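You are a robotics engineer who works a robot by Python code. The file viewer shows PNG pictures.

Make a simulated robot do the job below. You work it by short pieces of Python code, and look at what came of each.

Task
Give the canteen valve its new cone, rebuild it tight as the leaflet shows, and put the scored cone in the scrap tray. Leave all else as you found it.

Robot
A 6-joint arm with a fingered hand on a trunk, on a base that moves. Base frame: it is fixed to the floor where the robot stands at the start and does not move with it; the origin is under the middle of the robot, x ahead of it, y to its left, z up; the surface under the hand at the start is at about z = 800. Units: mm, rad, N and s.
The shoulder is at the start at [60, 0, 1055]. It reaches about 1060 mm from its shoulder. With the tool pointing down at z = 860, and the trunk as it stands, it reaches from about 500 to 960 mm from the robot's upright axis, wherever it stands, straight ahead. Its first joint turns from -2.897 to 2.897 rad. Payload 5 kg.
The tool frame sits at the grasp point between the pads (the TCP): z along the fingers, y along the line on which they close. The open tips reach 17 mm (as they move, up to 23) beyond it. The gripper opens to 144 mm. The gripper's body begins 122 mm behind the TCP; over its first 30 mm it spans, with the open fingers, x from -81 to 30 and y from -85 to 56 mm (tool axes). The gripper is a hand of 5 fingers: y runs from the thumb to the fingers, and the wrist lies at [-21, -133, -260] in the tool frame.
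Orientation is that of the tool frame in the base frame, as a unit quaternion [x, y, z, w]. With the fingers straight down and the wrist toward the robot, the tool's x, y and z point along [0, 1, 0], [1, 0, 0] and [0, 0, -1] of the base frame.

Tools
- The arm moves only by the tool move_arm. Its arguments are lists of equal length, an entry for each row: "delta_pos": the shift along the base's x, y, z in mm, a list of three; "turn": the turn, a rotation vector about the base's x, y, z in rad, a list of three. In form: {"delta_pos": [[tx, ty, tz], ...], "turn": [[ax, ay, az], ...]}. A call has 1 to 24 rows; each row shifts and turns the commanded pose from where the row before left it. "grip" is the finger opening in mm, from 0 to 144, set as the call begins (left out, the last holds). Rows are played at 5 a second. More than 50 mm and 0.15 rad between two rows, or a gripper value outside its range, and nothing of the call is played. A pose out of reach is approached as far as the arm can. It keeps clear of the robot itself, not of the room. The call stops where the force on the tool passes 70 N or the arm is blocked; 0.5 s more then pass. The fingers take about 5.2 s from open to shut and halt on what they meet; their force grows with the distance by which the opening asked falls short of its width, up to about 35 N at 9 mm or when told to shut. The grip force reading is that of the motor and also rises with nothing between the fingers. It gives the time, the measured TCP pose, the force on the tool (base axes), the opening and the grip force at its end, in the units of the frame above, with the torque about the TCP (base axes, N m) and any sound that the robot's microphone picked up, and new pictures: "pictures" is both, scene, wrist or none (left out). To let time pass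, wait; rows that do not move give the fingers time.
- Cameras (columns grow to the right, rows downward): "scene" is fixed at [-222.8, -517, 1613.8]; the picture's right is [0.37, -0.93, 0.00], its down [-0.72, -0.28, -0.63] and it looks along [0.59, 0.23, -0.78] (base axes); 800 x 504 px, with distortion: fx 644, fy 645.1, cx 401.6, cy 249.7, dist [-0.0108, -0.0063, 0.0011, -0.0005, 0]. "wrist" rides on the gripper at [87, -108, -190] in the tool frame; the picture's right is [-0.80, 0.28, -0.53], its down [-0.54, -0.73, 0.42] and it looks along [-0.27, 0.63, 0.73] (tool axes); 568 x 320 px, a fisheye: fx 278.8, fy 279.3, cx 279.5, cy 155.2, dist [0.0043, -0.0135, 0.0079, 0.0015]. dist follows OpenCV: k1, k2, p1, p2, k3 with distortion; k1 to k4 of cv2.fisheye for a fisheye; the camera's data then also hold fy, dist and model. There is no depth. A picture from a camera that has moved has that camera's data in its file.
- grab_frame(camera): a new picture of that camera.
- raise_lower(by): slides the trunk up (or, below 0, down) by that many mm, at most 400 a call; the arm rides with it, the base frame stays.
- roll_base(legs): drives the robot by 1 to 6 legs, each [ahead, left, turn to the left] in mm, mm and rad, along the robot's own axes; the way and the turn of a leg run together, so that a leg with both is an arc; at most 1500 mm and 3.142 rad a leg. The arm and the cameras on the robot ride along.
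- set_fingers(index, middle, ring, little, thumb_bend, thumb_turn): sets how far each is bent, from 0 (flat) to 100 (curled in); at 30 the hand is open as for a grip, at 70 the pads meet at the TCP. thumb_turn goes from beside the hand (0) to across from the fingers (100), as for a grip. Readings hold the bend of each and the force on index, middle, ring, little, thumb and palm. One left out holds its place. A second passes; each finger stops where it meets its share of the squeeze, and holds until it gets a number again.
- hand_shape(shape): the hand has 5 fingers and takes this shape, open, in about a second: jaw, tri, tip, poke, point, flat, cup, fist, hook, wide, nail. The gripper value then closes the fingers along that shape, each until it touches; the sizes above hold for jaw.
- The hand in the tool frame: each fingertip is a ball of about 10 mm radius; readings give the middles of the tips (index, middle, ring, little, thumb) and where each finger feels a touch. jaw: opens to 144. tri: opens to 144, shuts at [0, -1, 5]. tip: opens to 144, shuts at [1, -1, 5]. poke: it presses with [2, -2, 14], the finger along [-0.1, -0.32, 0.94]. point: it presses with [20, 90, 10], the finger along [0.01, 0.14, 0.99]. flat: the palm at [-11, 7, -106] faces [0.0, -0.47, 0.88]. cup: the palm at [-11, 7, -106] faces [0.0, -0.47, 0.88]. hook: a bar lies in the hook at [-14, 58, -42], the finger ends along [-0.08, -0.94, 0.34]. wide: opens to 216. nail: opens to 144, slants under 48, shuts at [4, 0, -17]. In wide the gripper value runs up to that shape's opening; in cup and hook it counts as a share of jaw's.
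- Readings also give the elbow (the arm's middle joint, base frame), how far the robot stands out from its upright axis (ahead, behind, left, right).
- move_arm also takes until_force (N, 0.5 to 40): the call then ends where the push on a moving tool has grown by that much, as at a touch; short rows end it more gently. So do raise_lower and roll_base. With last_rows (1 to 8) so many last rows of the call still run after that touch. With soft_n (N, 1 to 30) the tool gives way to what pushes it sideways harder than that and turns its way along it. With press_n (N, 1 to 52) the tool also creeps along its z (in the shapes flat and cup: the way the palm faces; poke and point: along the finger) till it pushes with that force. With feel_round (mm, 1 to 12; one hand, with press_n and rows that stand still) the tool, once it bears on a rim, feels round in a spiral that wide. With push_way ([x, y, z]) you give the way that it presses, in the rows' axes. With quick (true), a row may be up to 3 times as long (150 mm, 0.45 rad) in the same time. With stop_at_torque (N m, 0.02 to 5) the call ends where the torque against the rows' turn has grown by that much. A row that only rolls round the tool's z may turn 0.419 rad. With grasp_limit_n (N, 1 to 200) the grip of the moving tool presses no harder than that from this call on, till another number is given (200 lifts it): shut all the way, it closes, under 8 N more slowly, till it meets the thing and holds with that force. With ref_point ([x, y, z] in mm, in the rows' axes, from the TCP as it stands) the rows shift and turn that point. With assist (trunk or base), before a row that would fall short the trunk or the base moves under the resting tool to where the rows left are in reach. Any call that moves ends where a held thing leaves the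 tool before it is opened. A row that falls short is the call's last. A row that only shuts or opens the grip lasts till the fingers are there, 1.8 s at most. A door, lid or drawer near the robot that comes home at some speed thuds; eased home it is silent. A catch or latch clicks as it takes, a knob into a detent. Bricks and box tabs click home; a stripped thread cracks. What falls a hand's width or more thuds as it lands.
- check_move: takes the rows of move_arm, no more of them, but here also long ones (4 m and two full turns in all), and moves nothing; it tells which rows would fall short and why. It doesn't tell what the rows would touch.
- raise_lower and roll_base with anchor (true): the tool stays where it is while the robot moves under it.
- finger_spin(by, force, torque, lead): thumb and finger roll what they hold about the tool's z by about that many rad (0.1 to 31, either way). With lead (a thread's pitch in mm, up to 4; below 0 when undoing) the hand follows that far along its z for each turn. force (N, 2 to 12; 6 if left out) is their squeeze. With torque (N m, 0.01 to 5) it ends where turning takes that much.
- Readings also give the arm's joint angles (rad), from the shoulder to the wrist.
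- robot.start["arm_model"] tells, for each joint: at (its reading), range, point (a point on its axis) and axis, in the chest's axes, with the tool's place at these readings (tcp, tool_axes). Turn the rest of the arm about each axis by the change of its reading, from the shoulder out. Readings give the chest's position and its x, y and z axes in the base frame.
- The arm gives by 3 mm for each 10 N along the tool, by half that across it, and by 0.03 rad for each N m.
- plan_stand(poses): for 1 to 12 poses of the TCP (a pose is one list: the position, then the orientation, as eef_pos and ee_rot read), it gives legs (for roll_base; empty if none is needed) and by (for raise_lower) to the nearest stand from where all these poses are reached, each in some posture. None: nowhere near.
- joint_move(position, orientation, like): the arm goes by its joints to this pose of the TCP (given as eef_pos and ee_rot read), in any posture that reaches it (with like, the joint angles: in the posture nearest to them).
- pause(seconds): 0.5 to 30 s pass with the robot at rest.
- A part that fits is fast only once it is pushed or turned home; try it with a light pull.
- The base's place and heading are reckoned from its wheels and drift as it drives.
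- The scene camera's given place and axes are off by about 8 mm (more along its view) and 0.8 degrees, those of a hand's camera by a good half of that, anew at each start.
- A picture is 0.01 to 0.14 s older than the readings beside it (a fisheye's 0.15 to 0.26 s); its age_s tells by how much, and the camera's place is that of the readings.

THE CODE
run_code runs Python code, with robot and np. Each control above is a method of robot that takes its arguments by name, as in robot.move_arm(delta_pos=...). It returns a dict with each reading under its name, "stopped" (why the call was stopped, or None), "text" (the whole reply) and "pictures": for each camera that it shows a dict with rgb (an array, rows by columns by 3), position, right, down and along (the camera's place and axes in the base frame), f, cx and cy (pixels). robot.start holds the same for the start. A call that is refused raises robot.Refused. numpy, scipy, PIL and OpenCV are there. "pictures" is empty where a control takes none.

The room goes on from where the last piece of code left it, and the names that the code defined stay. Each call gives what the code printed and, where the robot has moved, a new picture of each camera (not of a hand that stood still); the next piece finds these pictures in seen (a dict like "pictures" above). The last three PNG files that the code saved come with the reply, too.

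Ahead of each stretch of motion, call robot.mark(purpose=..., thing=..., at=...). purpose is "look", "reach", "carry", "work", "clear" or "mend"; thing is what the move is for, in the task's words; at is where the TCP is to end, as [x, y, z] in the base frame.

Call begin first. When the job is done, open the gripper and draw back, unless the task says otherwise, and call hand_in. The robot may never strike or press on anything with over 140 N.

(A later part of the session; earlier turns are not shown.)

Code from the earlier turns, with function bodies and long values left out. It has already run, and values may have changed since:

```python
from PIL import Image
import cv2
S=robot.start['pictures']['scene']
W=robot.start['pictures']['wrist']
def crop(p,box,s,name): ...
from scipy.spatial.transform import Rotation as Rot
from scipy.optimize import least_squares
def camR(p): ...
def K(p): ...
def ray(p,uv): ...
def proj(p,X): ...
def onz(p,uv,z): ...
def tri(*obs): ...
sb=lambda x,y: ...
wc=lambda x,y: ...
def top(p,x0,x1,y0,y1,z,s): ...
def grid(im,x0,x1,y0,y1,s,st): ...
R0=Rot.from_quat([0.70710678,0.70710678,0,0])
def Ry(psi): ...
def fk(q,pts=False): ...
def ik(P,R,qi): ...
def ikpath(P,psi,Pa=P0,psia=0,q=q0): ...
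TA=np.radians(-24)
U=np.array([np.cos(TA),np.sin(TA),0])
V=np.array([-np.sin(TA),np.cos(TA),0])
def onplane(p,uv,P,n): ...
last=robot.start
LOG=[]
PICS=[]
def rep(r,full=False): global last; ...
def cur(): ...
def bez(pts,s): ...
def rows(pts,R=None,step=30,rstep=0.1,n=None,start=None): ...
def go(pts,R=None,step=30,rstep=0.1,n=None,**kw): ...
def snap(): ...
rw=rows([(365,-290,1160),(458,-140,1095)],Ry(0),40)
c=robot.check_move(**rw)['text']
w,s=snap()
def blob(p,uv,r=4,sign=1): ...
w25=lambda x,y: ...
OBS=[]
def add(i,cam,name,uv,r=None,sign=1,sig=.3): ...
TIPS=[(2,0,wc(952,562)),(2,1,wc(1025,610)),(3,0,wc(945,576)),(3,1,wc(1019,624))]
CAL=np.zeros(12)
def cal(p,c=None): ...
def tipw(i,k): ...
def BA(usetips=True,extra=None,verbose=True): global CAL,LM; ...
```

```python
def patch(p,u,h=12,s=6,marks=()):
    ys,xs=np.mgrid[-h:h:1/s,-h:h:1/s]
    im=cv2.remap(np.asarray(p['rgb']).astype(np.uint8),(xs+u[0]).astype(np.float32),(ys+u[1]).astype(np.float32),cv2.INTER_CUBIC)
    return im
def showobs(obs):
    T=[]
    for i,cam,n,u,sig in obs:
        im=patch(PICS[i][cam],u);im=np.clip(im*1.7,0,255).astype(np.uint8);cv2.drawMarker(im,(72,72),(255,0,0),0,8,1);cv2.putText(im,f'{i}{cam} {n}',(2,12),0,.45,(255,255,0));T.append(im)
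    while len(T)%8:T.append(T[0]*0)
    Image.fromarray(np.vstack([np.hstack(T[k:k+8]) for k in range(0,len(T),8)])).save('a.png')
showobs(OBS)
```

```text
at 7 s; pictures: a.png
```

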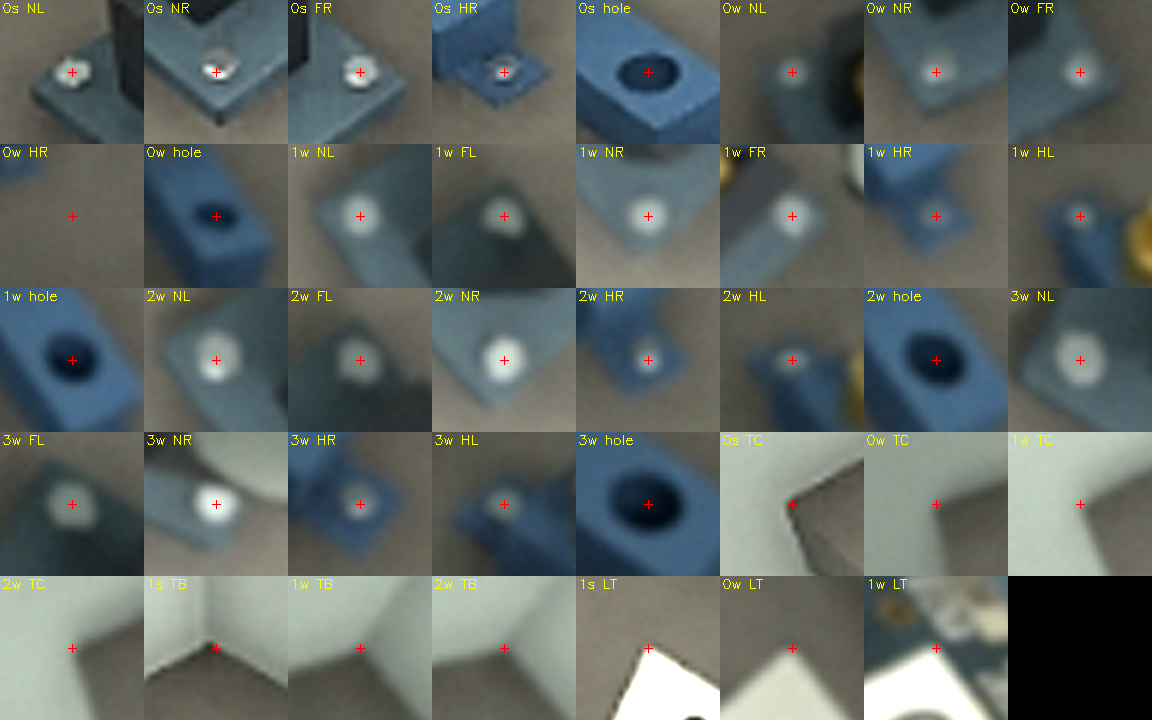

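```python
OBS=[o for o in OBS if not(o[0]==0 and o[1]=='w' and o[2]=='HR')]
def ex(L):
    z=[L[k][2] for k in('NL','NR','FL','FR')]
    return np.r_[(z-np.mean(z))/.2,(L['HL'][2]-L['HR'][2])/.2,(L['NL']+L['FR']-L['NR']-L['FL'])/.3,(L['TC'][2]-L['TB'][2])/1]
BA(False,ex);BA(True,ex)
print(tri(*[(cal(PICS[i]['w']),u) for i,u in [(0,wc(420,245)),(1,w25(524,618)),(2,wc(831,827)),(3,wc(903,805))]],(cal(S),sb(793,508))))
```

```text
cal [ 3.454  5.061  2.407 -0.009  0.005 -0.    -1.886 -5.312 -6.185 -0.015
  0.002 -0.003] cost 25.00261683364402 38
FL [504.3 -90.8 809.7] [1.6 1.6 3.6]
FR [ 441.8 -227.5  809.6] [1.7 1.7 3.6]
HL [708.6  33.6 801.1] [2.3 1.8 4.3]
HR [655.3 -81.1 801.1] [2.1 1.7 4.3]
LT [ 441.  -359.8 1062.4] [1.8 1.7 3.5]
NL [457.8 -70.5 809.7] [1.6 1.6 3.6]
NR [ 395.5 -207.3  809.6] [1.7 1.7 3.6]
TB [1002.3  -40.8  791.5] [6.5 2.9 5.6]
TC [478.1 197.4 791.6] [2.6 3.2 5.5]
hole [669.7 -48.5 819.2] [2.1 1.7 4.2]
centre [ 449.857 -149.01   809.653] ang 24.50157541487289 24.891684244348816
tips res [array([ 4. , -2.2]), array([ 4. , -2.1]), array([ 3. , -2.4]), array([ 2.8, -2.8])]
cal [ 6.207  2.983 -0.221 -0.009  0.006 -0.    -1.379 -7.646 -8.262 -0.014
  0.002 -0.003] cost 26.706471608420134 38
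FL [505.  -91.4 814.4] [1.3 1.2 2.1]
FR [ 442.7 -228.1  814.3] [1.3 1.3 2.1]
HL [709.   32.9 805.9] [2.2 1.5 2.9]
HR [655.9 -81.7 805.9] [1.9 1.4 2.9]
LT [ 441.6 -360.2 1066.9] [1.6 1.2 2.1]
NL [458.6 -71.1 814.3] [1.3 1.2 2.1]
NR [ 396.3 -207.8  814.3] [1.3 1.3 2.1]
TB [1002.9  -41.3  796.4] [6.4 2.7 4.6]
TC [478.7 196.3 796.4] [2.5 3.1 4.6]
hole [670.2 -49.1 824.1] [1.9 1.3 2.8]
centre [ 450.636 -149.599  814.327] ang 24.48967274510704 24.872205898844324
tips res [array([1. , 0.1]), array([0.8, 0. ]), array([-0.1, -0.2]), array([-0.4, -0.7])]
(array([ 451.9, -149.7,  926.4]), [0.9, 0.2, 1.0, 0.9, 1.1])
at 7 s; pictures: none, as the robot has not moved
```

```python
def view(p,C,half=45,s=7,gain=1.5,circles=(),pts=(),lines=()):
    # upright perspective view centred on C, s px per mm
    p=cal(p);C=np.array(C,float);o=p['position'];a=C-o;D=np.linalg.norm(a);a/=D
    r=np.cross(a,[0,0,1.]);r/=np.linalg.norm(r);d=np.cross(a,r)
    ys,xs=np.mgrid[-half:half:1/s,-half:half:1/s]
    uv=proj(p,C+xs.reshape(-1,1)*r+ys.reshape(-1,1)*d).astype(np.float32).reshape(xs.shape+(2,))
    im=cv2.remap(np.asarray(p['rgb']).astype(np.float32),uv[...,0],uv[...,1],cv2.INTER_CUBIC)
    im=np.ascontiguousarray(np.clip(255*(np.clip(im,0,255)/255*gain)**.85,0,255).astype(np.uint8))
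    def pr(X):
        v=np.atleast_2d(X)-o;k=D/(v@a);return np.stack([((v@r)*k+half)*s,((v@d)*k+half)*s],1)
    for c,rad in circles:
        t=np.linspace(0,2*np.pi,41)
        for q in pr(np.array(c)+rad*np.stack([np.cos(t),np.sin(t),0*t],1)): cv2.circle(im,(int(round(q[0])),int(round(q[1]))),1,(0,255,255),-1)
    for X in pts:
        q=pr(np.array(X,float))[0];cv2.drawMarker(im,(int(round(q[0])),int(round(q[1]))),(255,0,0),0,9,1)
    for L in lines: cv2.polylines(im,[pr(np.array(L,float)).round().astype(np.int32)],False,(255,0,255),1)
    return im
def save(ims,name='a.png',cols=2):
    ims=list(ims)
    while len(ims)%cols: ims.append(ims[0]*0)
    Image.fromarray(np.vstack([np.hstack(ims[k:k+cols]) for k in range(0,len(ims),cols)])).save(name)
AX=np.array([451.,-149.6]);ax=lambda z:np.r_[AX,z]
cs=[(ax(927),20),(ax(912),20),(ax(885),20),(ax(856),20)]
save([view(p,ax(890),55,6,circles=cs) for p in (S,W,PICS[2]['w'],PICS[3]['w'])])
def topv(p,C,half=30,s=10,gain=2,st=10):
    a=(C[0]-half,C[0]+half,C[1]-half,C[1]+half)
    im=top(cal(p),*a,C[2],s);im=np.clip(im*float(gain),0,255).astype(np.uint8);return grid(im,*a,s,st)
save([topv(PICS[i]['w'],ax(927)) for i in (2,3)],'b.png')
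```

```text
at 7 s; pictures: a.png, b.png
```

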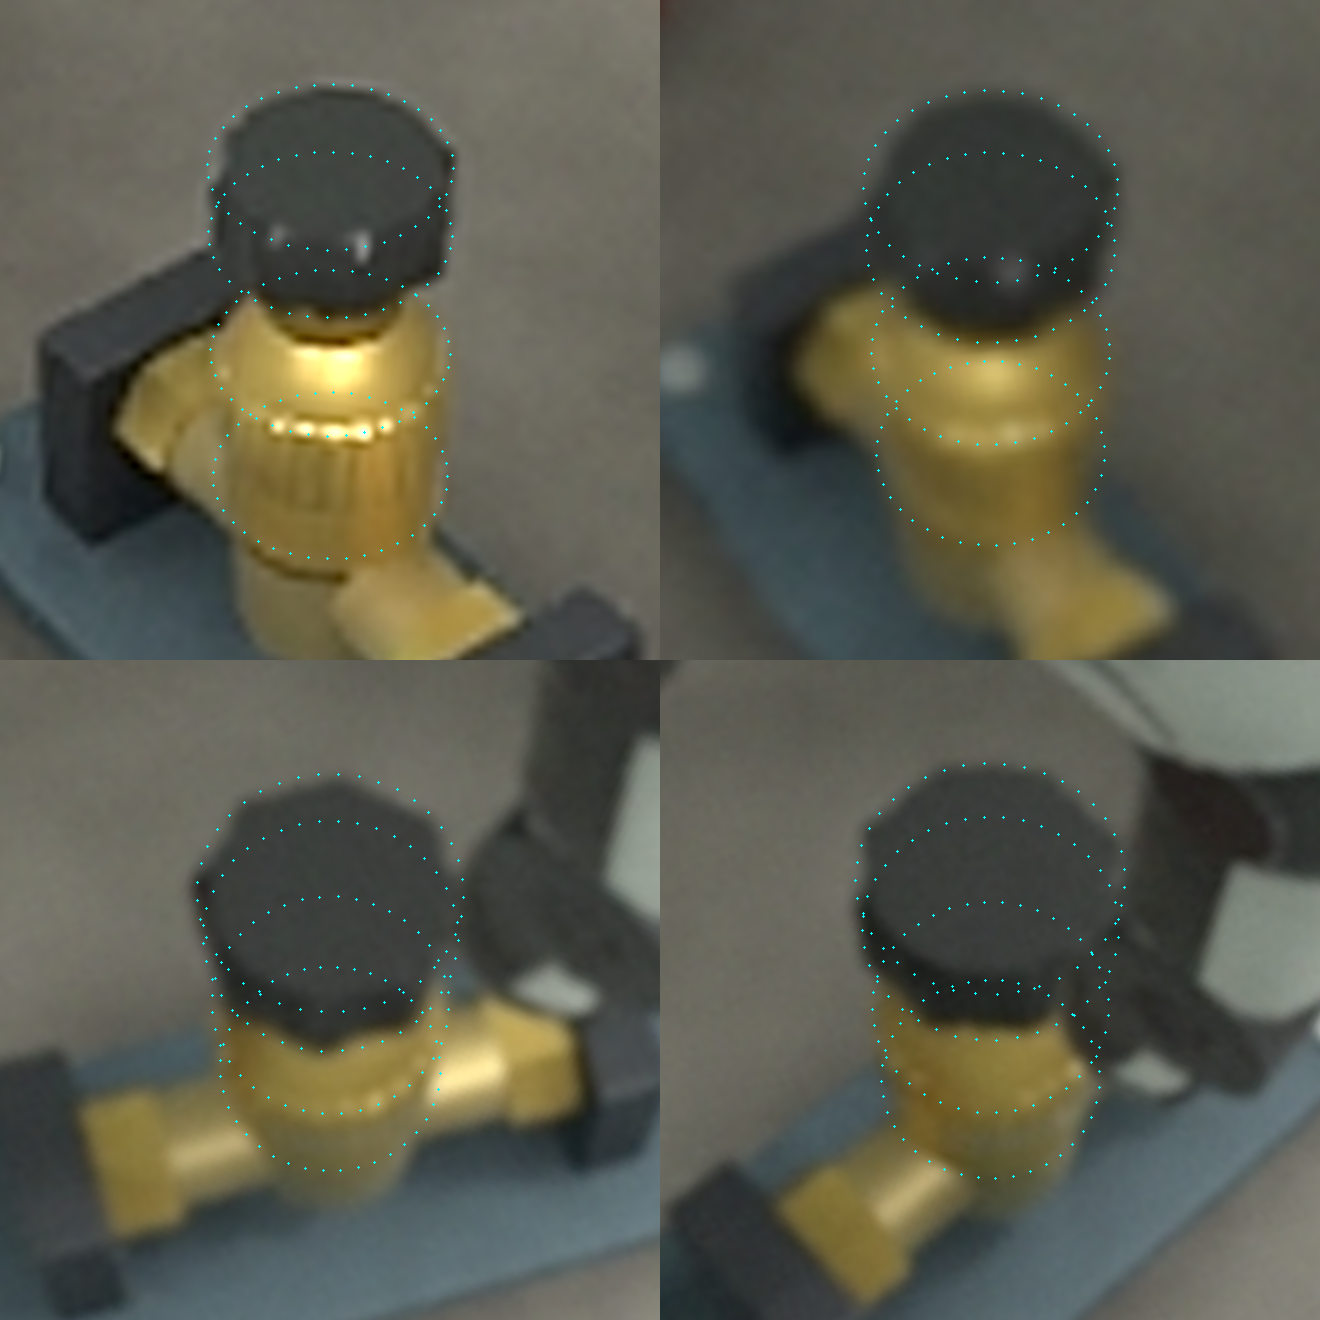

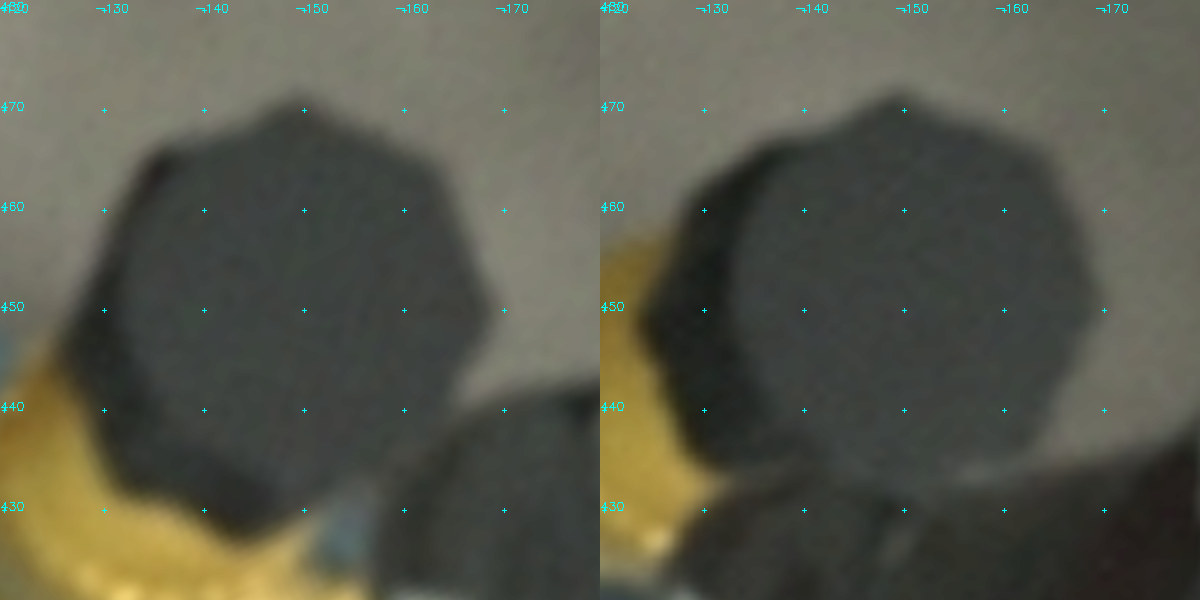

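```python
CMD=[np.array([460.0,-138.6,964.3]),Ry(TA)]
def mv(dp,tn=None,full=False,**kw):
    dp=np.array(dp,float).reshape(-1,3);tn=np.zeros_like(dp) if tn is None else np.array(tn,float).reshape(-1,3)
    r=rep(robot.move_arm(delta_pos=dp.tolist(),turn=tn.tolist(),**kw),full)
    if r['stopped'] or any(k in kw for k in('soft_n','press_n')): CMD[0],CMD[1]=cur()
    else:
        ref=np.array(kw.get('ref_point',[0,0,0]),float);c=CMD[0]+ref
        for d,t in zip(dp,tn):
            Rr=Rot.from_rotvec(t);c=c+d;ref=Rr.apply(ref);CMD[1]=Rr*CMD[1]
        CMD[0]=c-ref
    print('   cmd',CMD[0].round(1));return r
def go(pts,R=None,step=30,rstep=0.1,n=None,wait=0,**kw):
    rw=rows(pts,R,step,rstep,n,start=tuple(CMD))
    return mv(rw['delta_pos']+[[0,0,0]]*wait,rw['turn']+[[0,0,0]]*wait,**kw)
def hold(n=3,**kw): return mv([[0,0,0]]*n,**kw)
def tips():
    p,R=cur();return p+R.apply(np.array(last['fingertips'])[[0,1,4]])
def circ():
    T=tips()[:,:2];A=2*(T[1:]-T[0]);b=(T[1:]**2).sum(1)-(T[0]**2).sum();c=np.linalg.solve(A,b)
    print('tips',[last['fingertips'][i] for i in(0,1,4)],'circle',c.round(1),np.linalg.norm(T[0]-c).round(1));return c
G=ax(924.5)-1.0*U
robot.mark(purpose='reach',thing='valve knob',at=G.tolist())
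go([G+[0,0,30],G],grip=50,step=12)
w,s=snap()
hold(8,grip=0,grasp_limit_n=20,full=True);circ()
w2,s2=snap()
save([view(p,ax(915),55,6,circles=[(ax(927),18)]) for p in (w,s,w2,s2)])
```

```text
t 8.6 pos [448.2, -148.6, 925.5] ypr [-23.83  -0.06   0.1 ] F [-0.8, -0.5, -1.2] T [-0.01, 0.0, -0.01] w 49.6 gf 0.1 ff [0.0, 0.0, 0.0, 0.1, 0.1, 0.0] stop None {"joints allow a turn about the tool's z of": [0.0, 0.0]}
   cmd [ 450.1 -149.2  924.5]
pic 4
clock: 11.1
eef_pos: [448.3, -148.6, 925.6]
ee_rot: [0.838, 0.546, 0.001, 0.0]
contact_force: [1.1, -0.9, -0.2]
mean force: [0.32, -0.21, -0.12]
wrist_torque: [0.03, 0.02, 0.0]
width: 33.8
gripper_force: 14.8
shape: tri
bend: [60.0, 61.0, 100.0, 100.0, 61.0, 100.0]
finger forces: [5.6, 6.5, 0.0, 0.1, 12.7, 0.0]
fingertips: [[12.5, 28.4, 5.3], [-13.2, 26.2, 5.3], [-35.6, -7.5, -93.0], [-52.6, -8.1, -100.0], [0.0, -26.4, 4.2]]
touch: [[8.5, 20.7, 6.2], [-8.4, 21.7, 4.6], -, -, [1.2, -18.2, 3.8]]
joint angles: [0.417, -0.435, 0.0, 2.386, -0.159, 0.63, -0.164]
elbow: [-42.3, 47.5, 1298.4]
joints allow a turn about the tool's z of: [0.0, 0.0]
trunk travel left (down, up): [-374.0, 216.0]
robot x, y, heading: [-3.2, -1.8, 0.001]
stands out: [523.0, 319.0, 319.0, 319.0]
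chest position: [0.6, -0.3, 964.2]
chest axes: [[1.0, 0.0, -0.0001], [0.0, 1.0, -0.0002], [0.0001, 0.0002, 1.0]]
   cmd [ 450.1 -149.2  924.5]
tips [[12.5, 28.4, 5.3], [-13.2, 26.2, 5.3], [0.0, -26.4, 4.2]] circle [ 450.9 -147.7] 28.5
pic 5
at 11 s; pictures: scene, wrist, a.png
```

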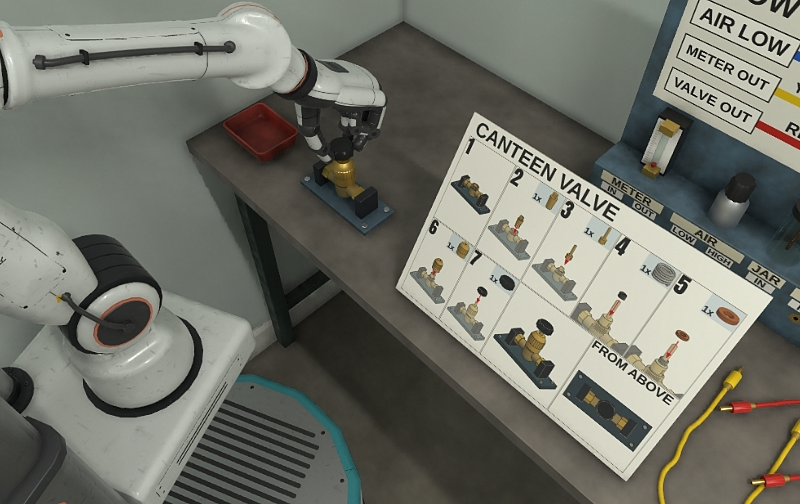

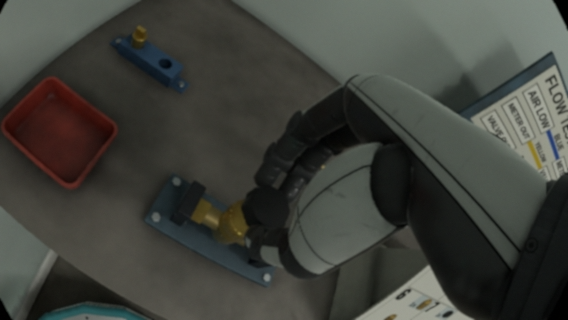

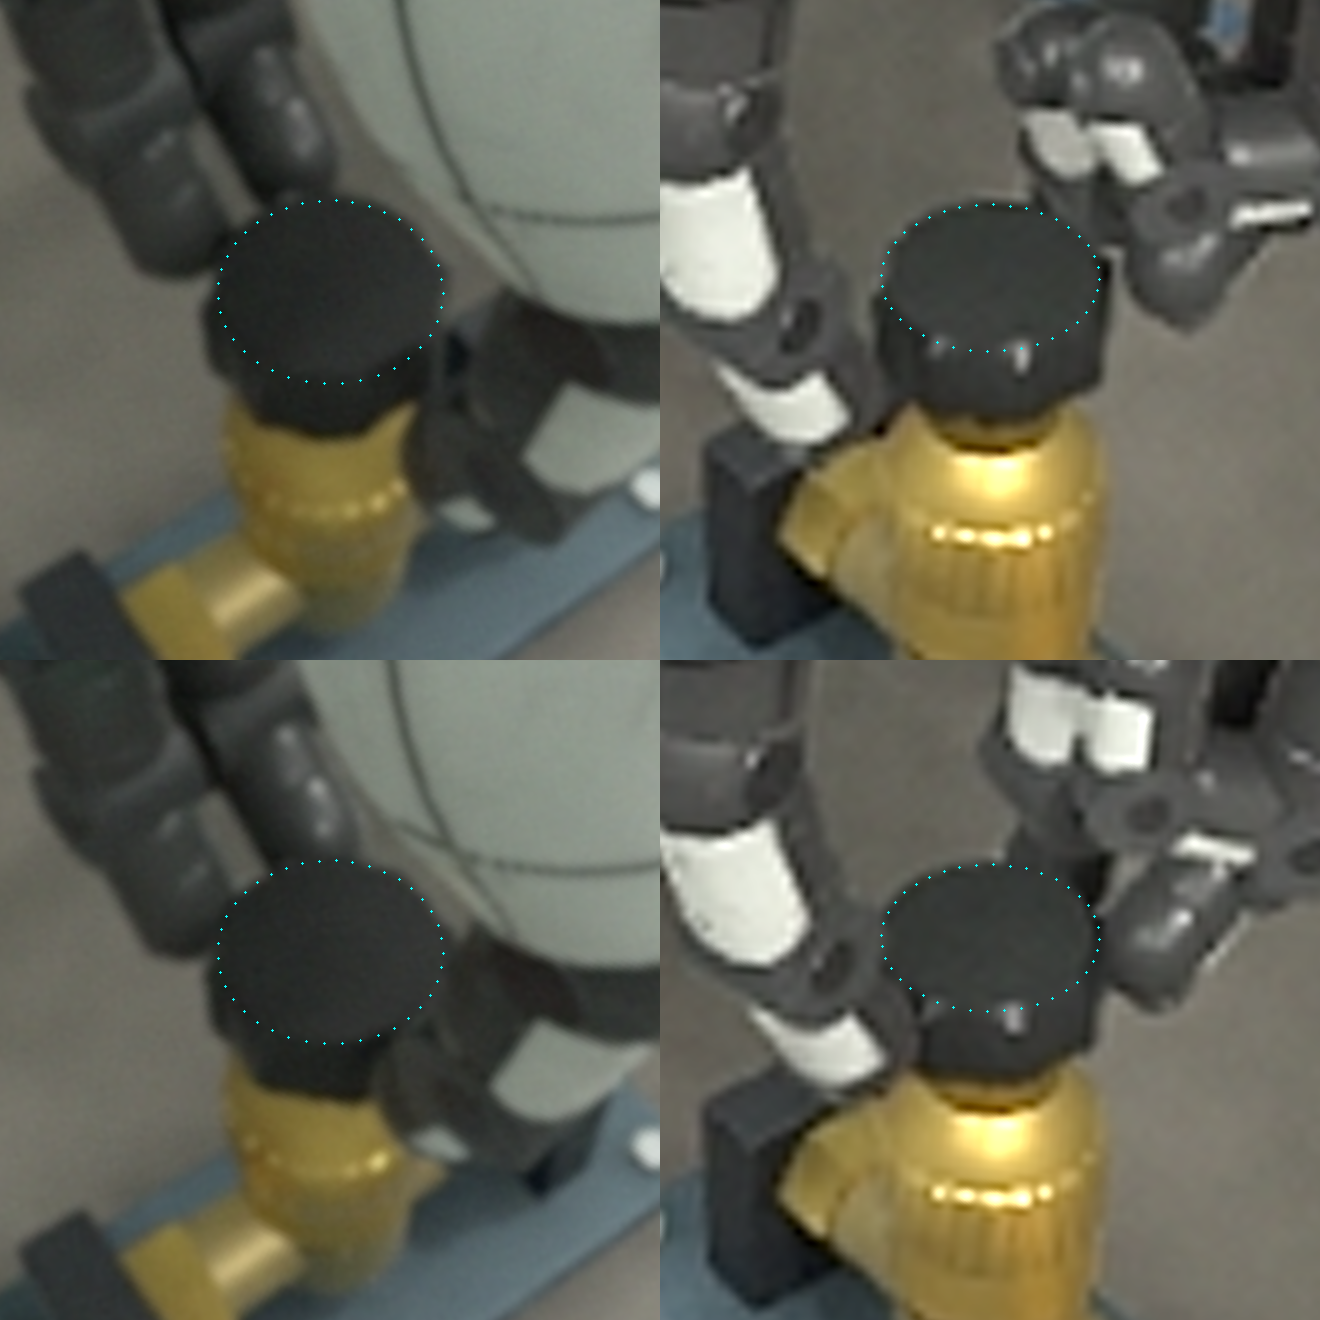

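```python
Rtc=R0.as_matrix().T@camR(W)
for P in PICS:
    Rt=camR(P['w'])@Rtc.T
    print(P['pos'],Rt.T@(P['w']['position']-P['pos']),(Rot.from_matrix(Rt)*R0.inv()).as_euler('ZYX',degrees=True))
def autoobs(i,names=('NL','FL','NR','FR','HL','HR','hole'),show=False):
    p=PICS[i]['w'];out=[]
    for n in names:
        u=proj(cal(p),LM[n])[0];D=np.linalg.norm(LM[n]-p['position'])
        if not(8<u[0]<560 and 8<u[1]<312): continue
        r=279/D*dict(N=7.5,F=7.5,H=7,h=12.5)[n[0]]
        try: b=blob(p,u,r,-1 if n=='hole' else 1)
        except Exception: continue
        if np.isfinite(b).all() and np.linalg.norm(b-u)<2.5: out.append((i,'w',n,b,.3))
    print(i,[(o[2],(o[3]-proj(cal(p),LM[o[2]])[0]).round(1)) for o in out])
    if len(out)>=2:
        def f(d):
            q=cal(p);q['position']=q['position']+d
            return np.r_[np.ravel([(proj(q,LM[o[2]])[0]-o[3])/.3 for o in out]),d/1.]
        print('   camera shift by landmarks',least_squares(f,np.zeros(3)).x.round(2))
    return out
for i in range(1,6): autoobs(i)
KG=dict(cmd=CMD[0].copy(),pos=cur()[0],pic=5)
robot.mark(purpose='work',thing='pull the knob off the spindle',at=(CMD[0]+[0,0,30]).tolist())
mv([[0,0,1.5]]*4+[[0,0,0]]*2);circ()
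w,s=snap();save([view(p,ax(915),55,6,circles=[(ax(933),18)]) for p in (w,s)])
```

```text
[ 294.1 -404.5 1095.1] [  88.779 -107.582 -190.091] [-0.  0. -0.]
[ 456.4 -140.  1095.8] [  86.41  -107.381 -188.944] [ 0.099  0.253 -0.082]
[ 456.  -140.9 1005.8] [  88.796 -108.542 -190.384] [-0.089  0.092  0.084]
[ 460.2 -139.3  964.4] [  87.418 -108.192 -191.02 ] [-23.76    0.091   0.064]
[ 448.2 -148.6  925.5] [  87.803 -107.518 -190.342] [-23.854   0.075   0.067]
[ 448.3 -148.6  925.6] [  87.854 -107.578 -190.285] [-23.864   0.047   0.071]
1 [('NL', array([ 0.3, -0.3])), ('FL', array([ 0.1, -0. ])), ('NR', array([ 0.1, -0.7])), ('FR', array([-0.1, -0.1])), ('HL', array([ 0.1, -0.2])), ('HR', array([ 0.1, -0.6])), ('hole', array([ 0.1, -0.2]))]
   camera shift by landmarks [-0.56 -0.1  -0.03]
2 [('NL', array([-0.7,  0.5])), ('FL', array([-0.4,  0. ])), ('NR', array([-0.4, -0. ])), ('HL', array([-0.1, -0.3])), ('HR', array([0.2, 0.7])), ('hole', array([-0.1, -0.1]))]
   camera shift by landmarks [ 0.46 -0.24 -0.05]
3 [('NL', array([0.2, 0.1])), ('FL', array([ 0.3, -0.1])), ('NR', array([ 0.5, -0.2])), ('HL', array([0.1, 0.4])), ('HR', array([-0.1, -0.1])), ('hole', array([-0.1,  0.2]))]
   camera shift by landmarks [-0.04  0.29  0.16]
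4 [('NL', array([ 0.2, -0.7])), ('FL', array([ 0.1, -0.8])), ('NR', array([ 0. , -1.1])), ('HL', array([ 0.1, -0.7])), ('HR', array([ 0.5, -1.1])), ('hole', array([ 0.5, -0.4]))]
   camera shift by landmarks [-0.97  0.11 -0.44]
5 [('NL', array([ 0. , -0.4])), ('FL', array([ 0.1, -0.3])), ('NR', array([ 0.1, -0.8])), ('HL', array([ 0.1, -0.5])), ('HR', array([ 0.4, -0.4])), ('hole', array([ 0.4, -0.3]))]
   camera shift by landmarks [-0.6   0.15 -0.16]
t 12.4 pos [449.8, -147.6, 931.4] ypr [-23.83  -0.22   0.13] F [-0.7, 0.8, -0.2] T [-0.01, 0.02, 0.01] w 33.6 gf 20.3 ff [8.5, 9.6, 0.0, 0.0, 17.7, 0.0] stop None {'mean force': [-0.18, 0.13, -0.39], 'touch': [[8.0, 21.3, 5.2], [-7.4, 21.3, 4.9], None, None, [1.0, -17.3, 4.2]], "joints allow a turn about the tool's z of": [0.0, 0.0], 'heard': 'pop'}
   cmd [ 450.1 -149.2  930.5]
tips [[12.5, 27.8, 5.3], [-13.2, 26.2, 5.3], [0.0, -26.4, 4.2]] circle [ 452.  -147.2] 28.3
pic 6
at 12 s; pictures: scene, wrist, a.png
```

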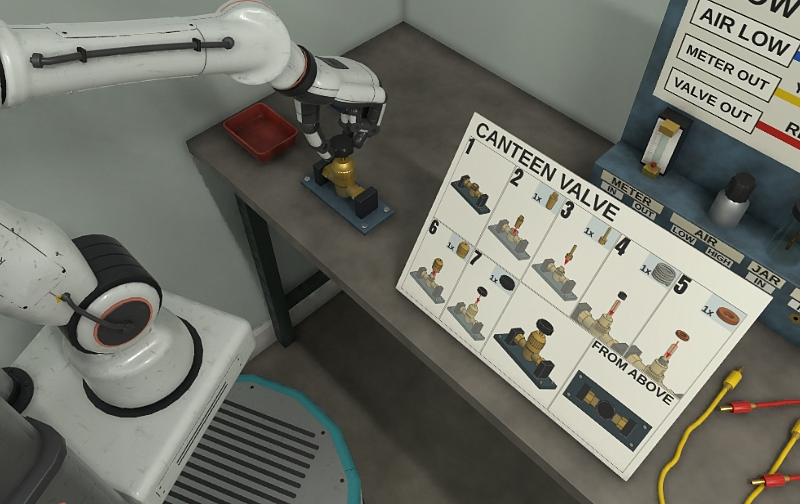

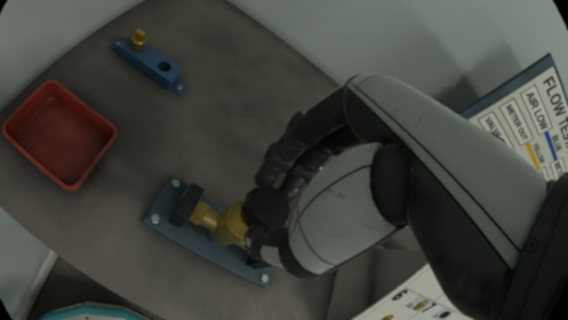

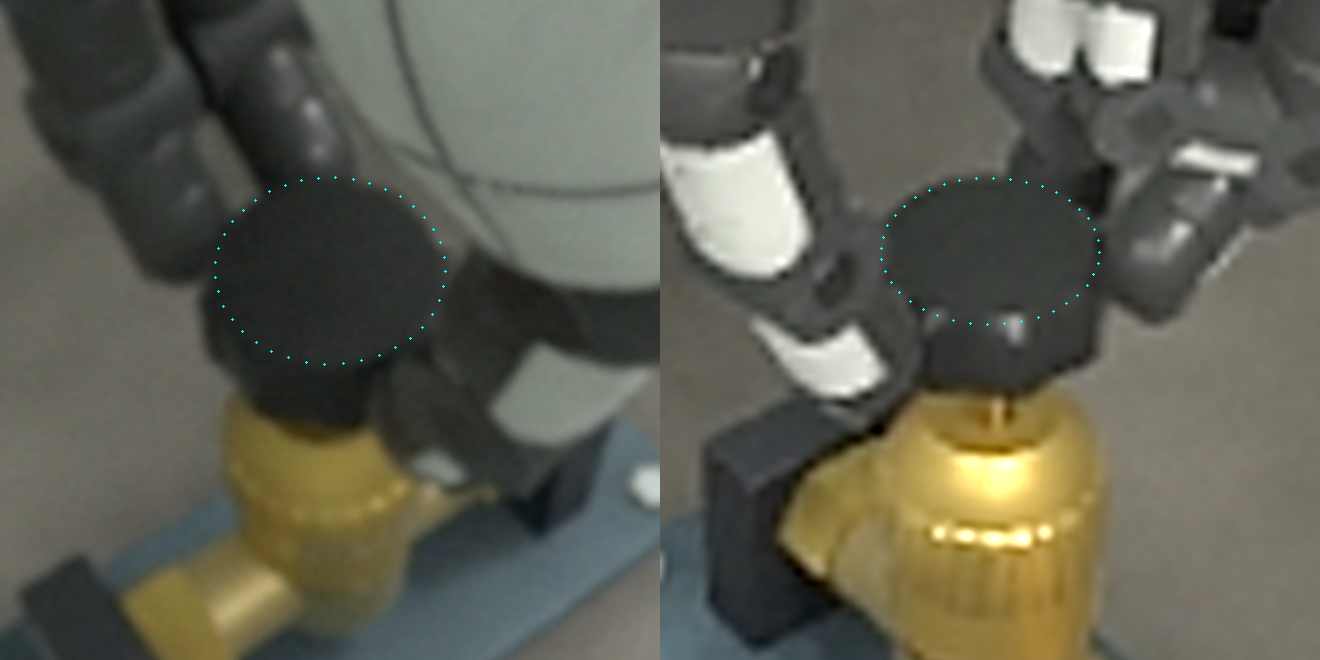

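```python
autoobs(6)
uvz=lambda u,v,z:u*U+v*V+np.array([0,0,z])
KP=uvz(590,30,817)
robot.mark(purpose='carry',thing='valve knob, to a clear spot on the bench',at=KP.tolist())
def chain(*segs):
    st=tuple(CMD);dp=[];tn=[]
    for sg in segs:
        rw=rows(sg['pts'],sg.get('R'),sg.get('step',30),sg.get('rstep',.1),sg.get('n'),start=st);dp+=rw['delta_pos'];tn+=rw['turn']
        st=(np.array(sg['pts'][-1],float),sg.get('R') if sg.get('R') is not None else st[1])
    return dp,tn
c=CMD[0].copy()
rw=rows([c+[0,0,70],KP+[0,0,190],KP+[0,0,12]],None,30,start=(c+[0,0,20],CMD[1]))
dp=[[0,0,4],[0,0,7],[0,0,9]]+rw['delta_pos']
print(np.cumsum(dp,0)+c, robot.check_move(delta_pos=dp,turn=[[0,0,0]]*len(dp))['text'])
mv(dp);circ()
w,s=snap();save([view(w,CMD[0],55,6),view(s,CMD[0],55,6),view(w,ax(890),55,6),view(s,ax(890),55,6,pts=[ax(z) for z in (900,910,920,930)])])
```

```text
6 [('NL', array([-0.4,  0.3])), ('FL', array([-0.1, -0.3])), ('NR', array([-0.3, -0.8])), ('HL', array([-0.1, -0. ])), ('HR', array([-0.7,  0.1])), ('hole', array([-0.3,  0.2]))]
   camera shift by landmarks [-0.37 -0.27  0.65]
[[ 450.086 -149.193  934.5  ]
 [ 450.086 -149.193  941.5  ]
 [ 450.086 -149.193  950.5  ]
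 [ 451.937 -150.353  961.629]
 [ 461.617 -156.421  974.958]
 [ 479.992 -167.938  981.007]
 [ 501.489 -181.413  974.754]
 [ 520.412 -193.274  957.295]
 [ 534.162 -201.892  933.092]
 [ 542.913 -207.378  906.557]
 [ 547.845 -210.469  880.848]
 [ 550.206 -211.949  858.212]
 [ 551.049 -212.478  840.414]
 [ 551.194 -212.568  829.   ]] every row is in reach
fingertips at the last pose, as now bent (base frame): [[580.0, -213.0, 825.0], [569.0, -235.0, 825.0], [529.0, -242.0, 923.0], [522.0, -257.0, 930.0], [526.0, -202.0, 826.0]]
t 15.8 pos [552.1, -213.0, 828.9] ypr [-23.83  -0.06   0.1 ] F [0.1, 0.0, -0.4] T [-0.03, 0.01, -0.01] w 33.6 gf 19.9 ff [8.4, 9.7, 0.1, 0.0, 17.7, 0.0] stop None {'touch': [[8.6, 21.2, 5.1], [-7.8, 20.1, 5.4], None, None, [0.8, -18.0, 3.6]], "joints allow a turn about the tool's z of": [0.0, 0.0]}
   cmd [ 551.2 -212.6  829. ]
tips [[12.5, 27.8, 5.3], [-13.2, 26.2, 5.3], [0.0, -26.4, 4.2]] circle [ 554.3 -212.6] 28.3
pic 7
at 16 s; pictures: scene, wrist, a.png
```

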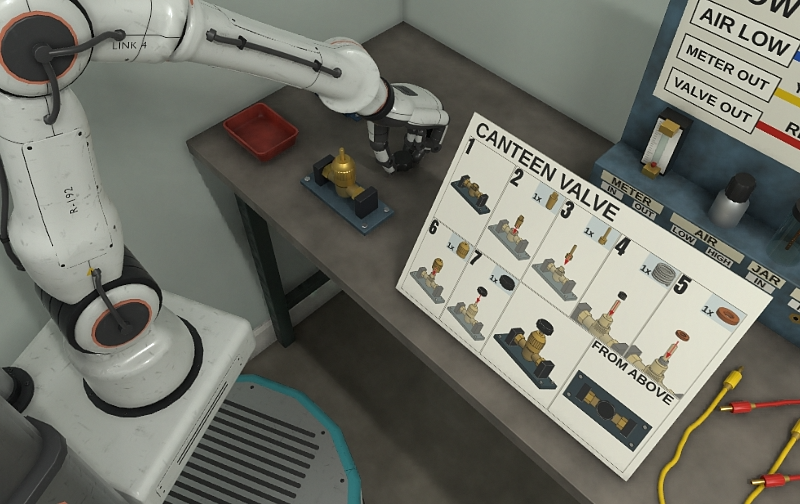

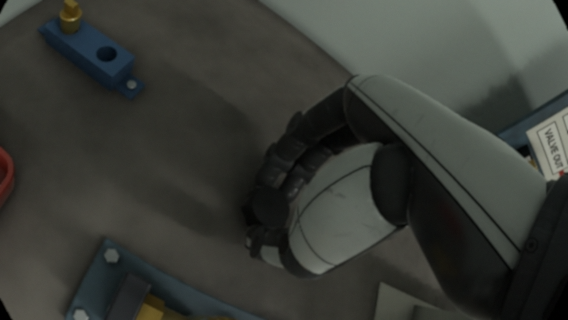

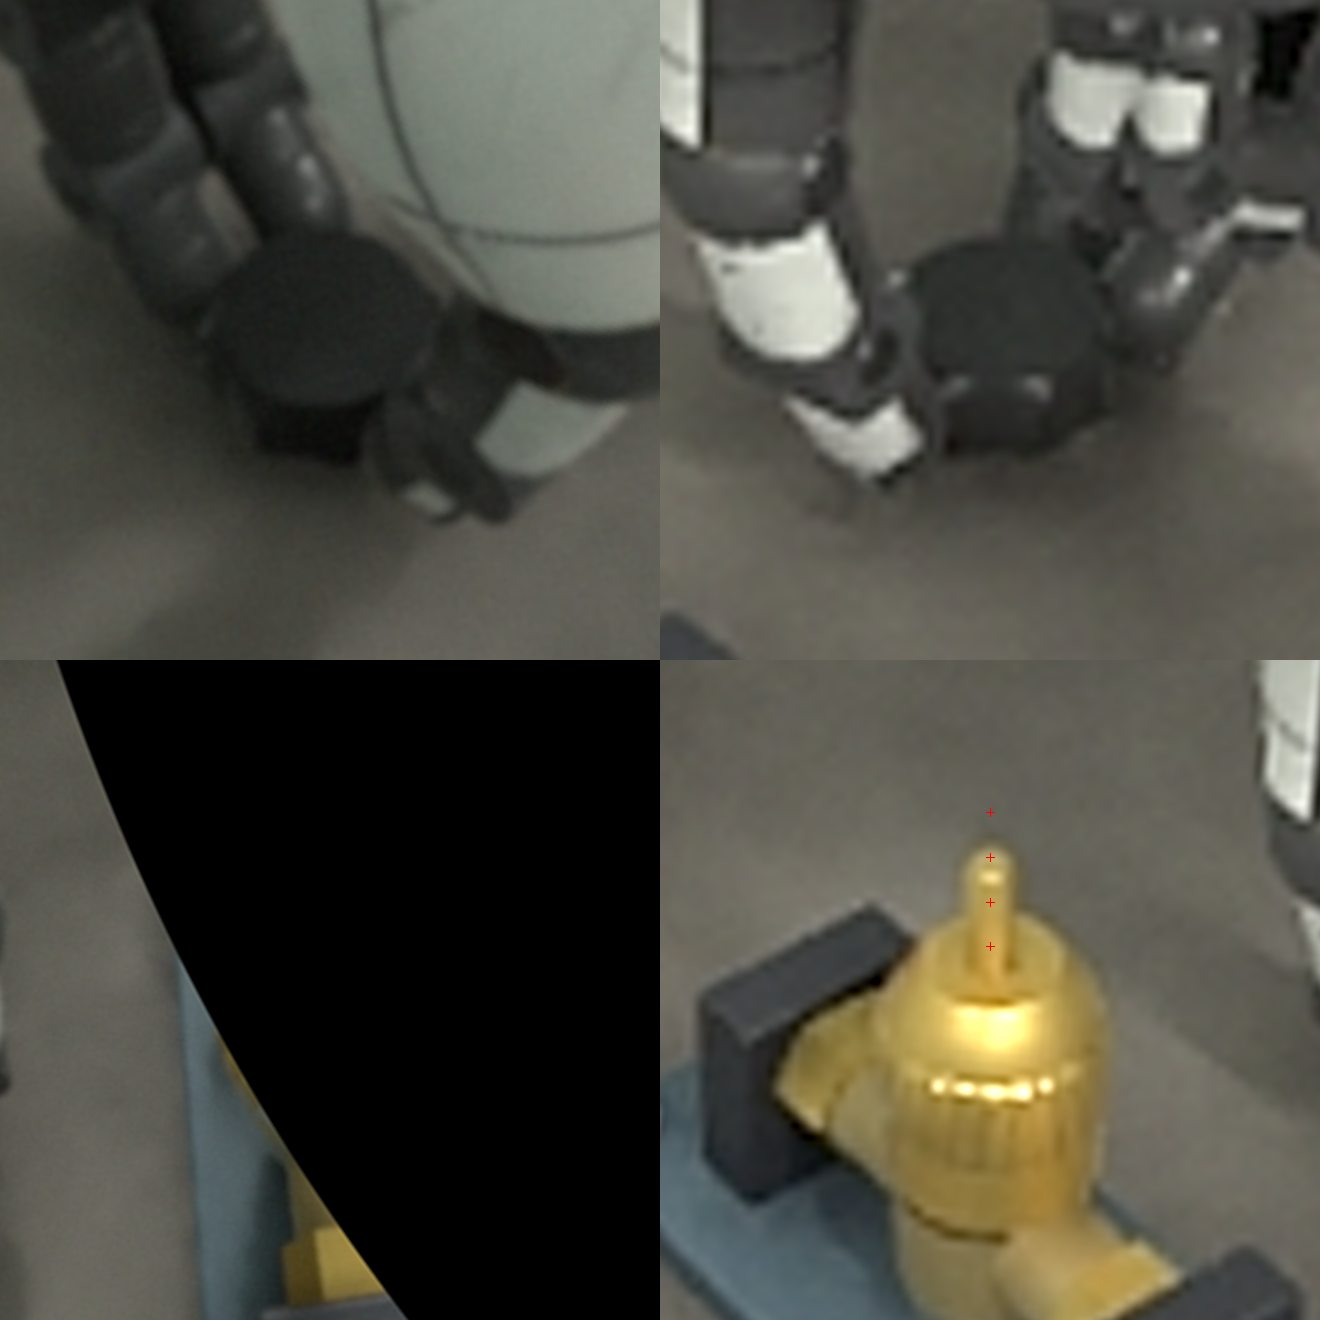

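```python
mv([[0,0,-3]]*2+[[0,0,-1.2]]*14,until_force=2.5,full=True)
w,s=snap()
```

```text
clock: 17.8
eef_pos: [552.2, -212.2, 821.8]
ee_rot: [0.838, 0.546, 0.001, 0.0]
contact_force: [-0.1, -0.1, 1.1]
wrist_torque: [-0.02, 0.04, 0.05]
width: 33.6
gripper_force: 19.9
shape: tri
bend: [60.0, 61.0, 100.0, 100.0, 61.0, 100.0]
finger forces: [8.7, 9.8, 0.1, 0.1, 18.1, 0.0]
fingertips: [[12.4, 26.6, 5.4], [-13.2, 26.2, 5.3], [-35.6, -7.5, -93.0], [-52.6, -8.1, -100.0], [0.0, -26.4, 4.2]]
touch: [[9.7, 20.9, 4.9], [-8.0, 20.8, 5.3], -, -, [0.7, -18.0, 3.9]]
joint angles: [0.459, 0.066, 0.0, 2.203, 0.054, 0.264, -0.218]
elbow: [115.0, -30.3, 1314.2]
joints allow a turn about the tool's z of: [0.0, 0.0]
trunk travel left (down, up): [-374.0, 216.0]
robot x, y, heading: [-3.2, -1.8, 0.001]
stands out: [626.0, 319.0, 319.0, 319.0]
chest position: [1.1, -0.6, 964.2]
chest axes: [[1.0, 0.0, -0.0006], [0.0, 1.0, 0.0001], [0.0006, -0.0001, 1.0]]
stopped in row 7: the force on the tool changed by as much as was asked; the commanded pose now lies on the row's line, as far along as the tool got
   cmd [ 552.2 -212.2  821.8]
pic 8
at 18 s; pictures: scene, wrist
```

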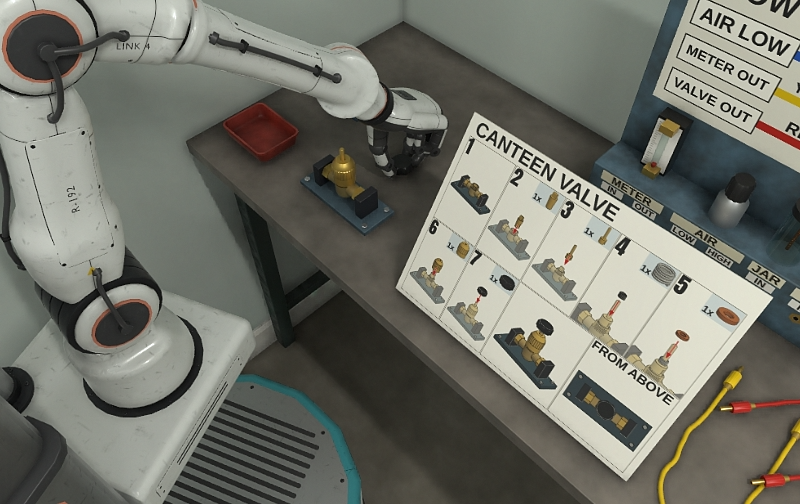

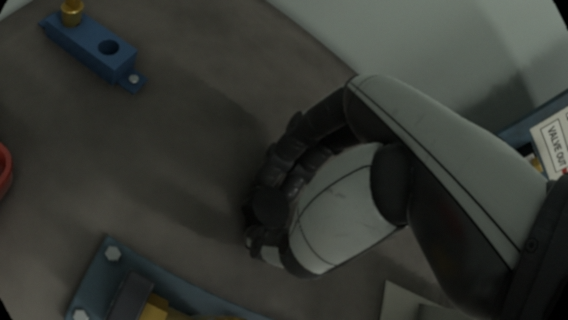

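```python
CMD[0]=np.r_[KP[:2],821.8];CMD[1]=Ry(TA);KPz=821.8
def mv(dp,tn=None,full=False,**kw):
    dp=np.array(dp,float).reshape(-1,3);tn=np.zeros_like(dp) if tn is None else np.array(tn,float).reshape(-1,3)
    r=rep(robot.move_arm(delta_pos=dp.tolist(),turn=tn.tolist(),**kw),full)
    ref=np.array(kw.get('ref_point',[0,0,0]),float);c=CMD[0]+ref;Rc=CMD[1];path=[(CMD[0],Rc)]
    for d,t in zip(dp,tn):
        for k in range(20):
            Rr=Rot.from_rotvec(t/20);c=c+d/20;ref=Rr.apply(ref);Rc=Rr*Rc;path.append((c-ref,Rc))
    p,R=cur()
    if r['stopped']:
        j=int(np.argmin([np.sum((a-p)**2)+(200*(b*R.inv()).magnitude())**2 for a,b in path]));CMD[0],CMD[1]=path[j]
    else: CMD[0],CMD[1]=path[-1]
    if 'press_n' in kw: CMD[0]=np.r_[CMD[0][:2],p[2]]
    print('   cmd',CMD[0].round(1),round(psi(),1));return r
def psi(): return (CMD[1]*R0.inv()).as_euler('ZYX',degrees=True)[0]
def rep(r,full=False):
    global last; last=r; LOG.append({k:v for k,v in r.items() if k!='pictures'})
    e=(Rot.from_quat(r['ee_rot'])*R0.inv()).as_euler('ZYX',degrees=True).round(1)
    if full: print(r['text'])
    else:
        known=set(robot.start.keys())
        print('t',r['clock'],'pos',r['eef_pos'],'ypr',e,'F',r['contact_force'],'T',r['wrist_torque'],'w',r['width'],'ff',[r['finger forces'][i] for i in(0,1,4)],'stop',r['stopped'],{k:v for k,v in r.items() if k not in known and not k.startswith('joints allow')})
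    return r
def snap():
    w=robot.grab_frame(camera='wrist')['pictures']['wrist'];s=robot.grab_frame(camera='scene')['pictures']['scene']
    PICS.append(dict(w=w,s=s,pos=np.array(last['eef_pos']),rot=last['ee_rot'],tips=last['fingertips'],cmd=CMD[0].copy(),cR=CMD[1]));print('pic',len(PICS)-1);return w,s
robot.mark(purpose='clear',thing='valve knob',at=(CMD[0]+[0,0,60]).tolist())
hold(3,grip=54)
w,s=snap()
ims=[view(w,CMD[0]-[0,0,10],55,6),view(s,CMD[0]-[0,0,10],55,6)]
AXC=np.array([451.7,-149.2]);axc=lambda z:np.r_[AXC,z]
OFF=np.array([0.3,1.8,0])
def over(z,d): return axc(z)-Ry(np.radians(d)).apply(OFF)
robot.mark(purpose='reach',thing='valve bonnet',at=over(881,-50).tolist())
go([CMD[0]+[0,0,170],over(1000,-50),over(955,-50)],Ry(np.radians(-50)),35)
w,s=snap()
blk=lambda z:[[ax(z)+a*U+b*V for a,b in[(-18,sg*50),(18,sg*50),(18,sg*62),(-18,sg*62),(-18,sg*50)]] for sg in(1,-1)]
cs=[(ax(919),4),(ax(897),12),(ax(884),18),(ax(851),18)]
save(ims+[view(p,ax(870),82.5,4,circles=cs,lines=blk(852)) for p in (w,s)])
```

```text
t 20.4 pos [549.7, -211.1, 820.1] ypr [-23.8  -0.1   0.1] F [-0.3, 0.4, 0.2] T [0.01, 0.0, 0.0] w 55.0 ff [0.0, 0.0, 0.0] stop None {'mean force': [0.1, -0.14, 0.13]}
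   cmd [ 551.2 -212.6  821.8] -24.0
pic 9
t 22.9 pos [448.0, -147.3, 954.1] ypr [-50.1  -0.3   0.2] F [0.7, -0.4, -1.4] T [0.0, 0.02, -0.02] w 54.9 ff [0.1, 0.0, 0.0] stop None {}
   cmd [ 450.3 -148.   955. ] -50.0
pic 10
at 23 s; pictures: scene, wrist, a.png
```

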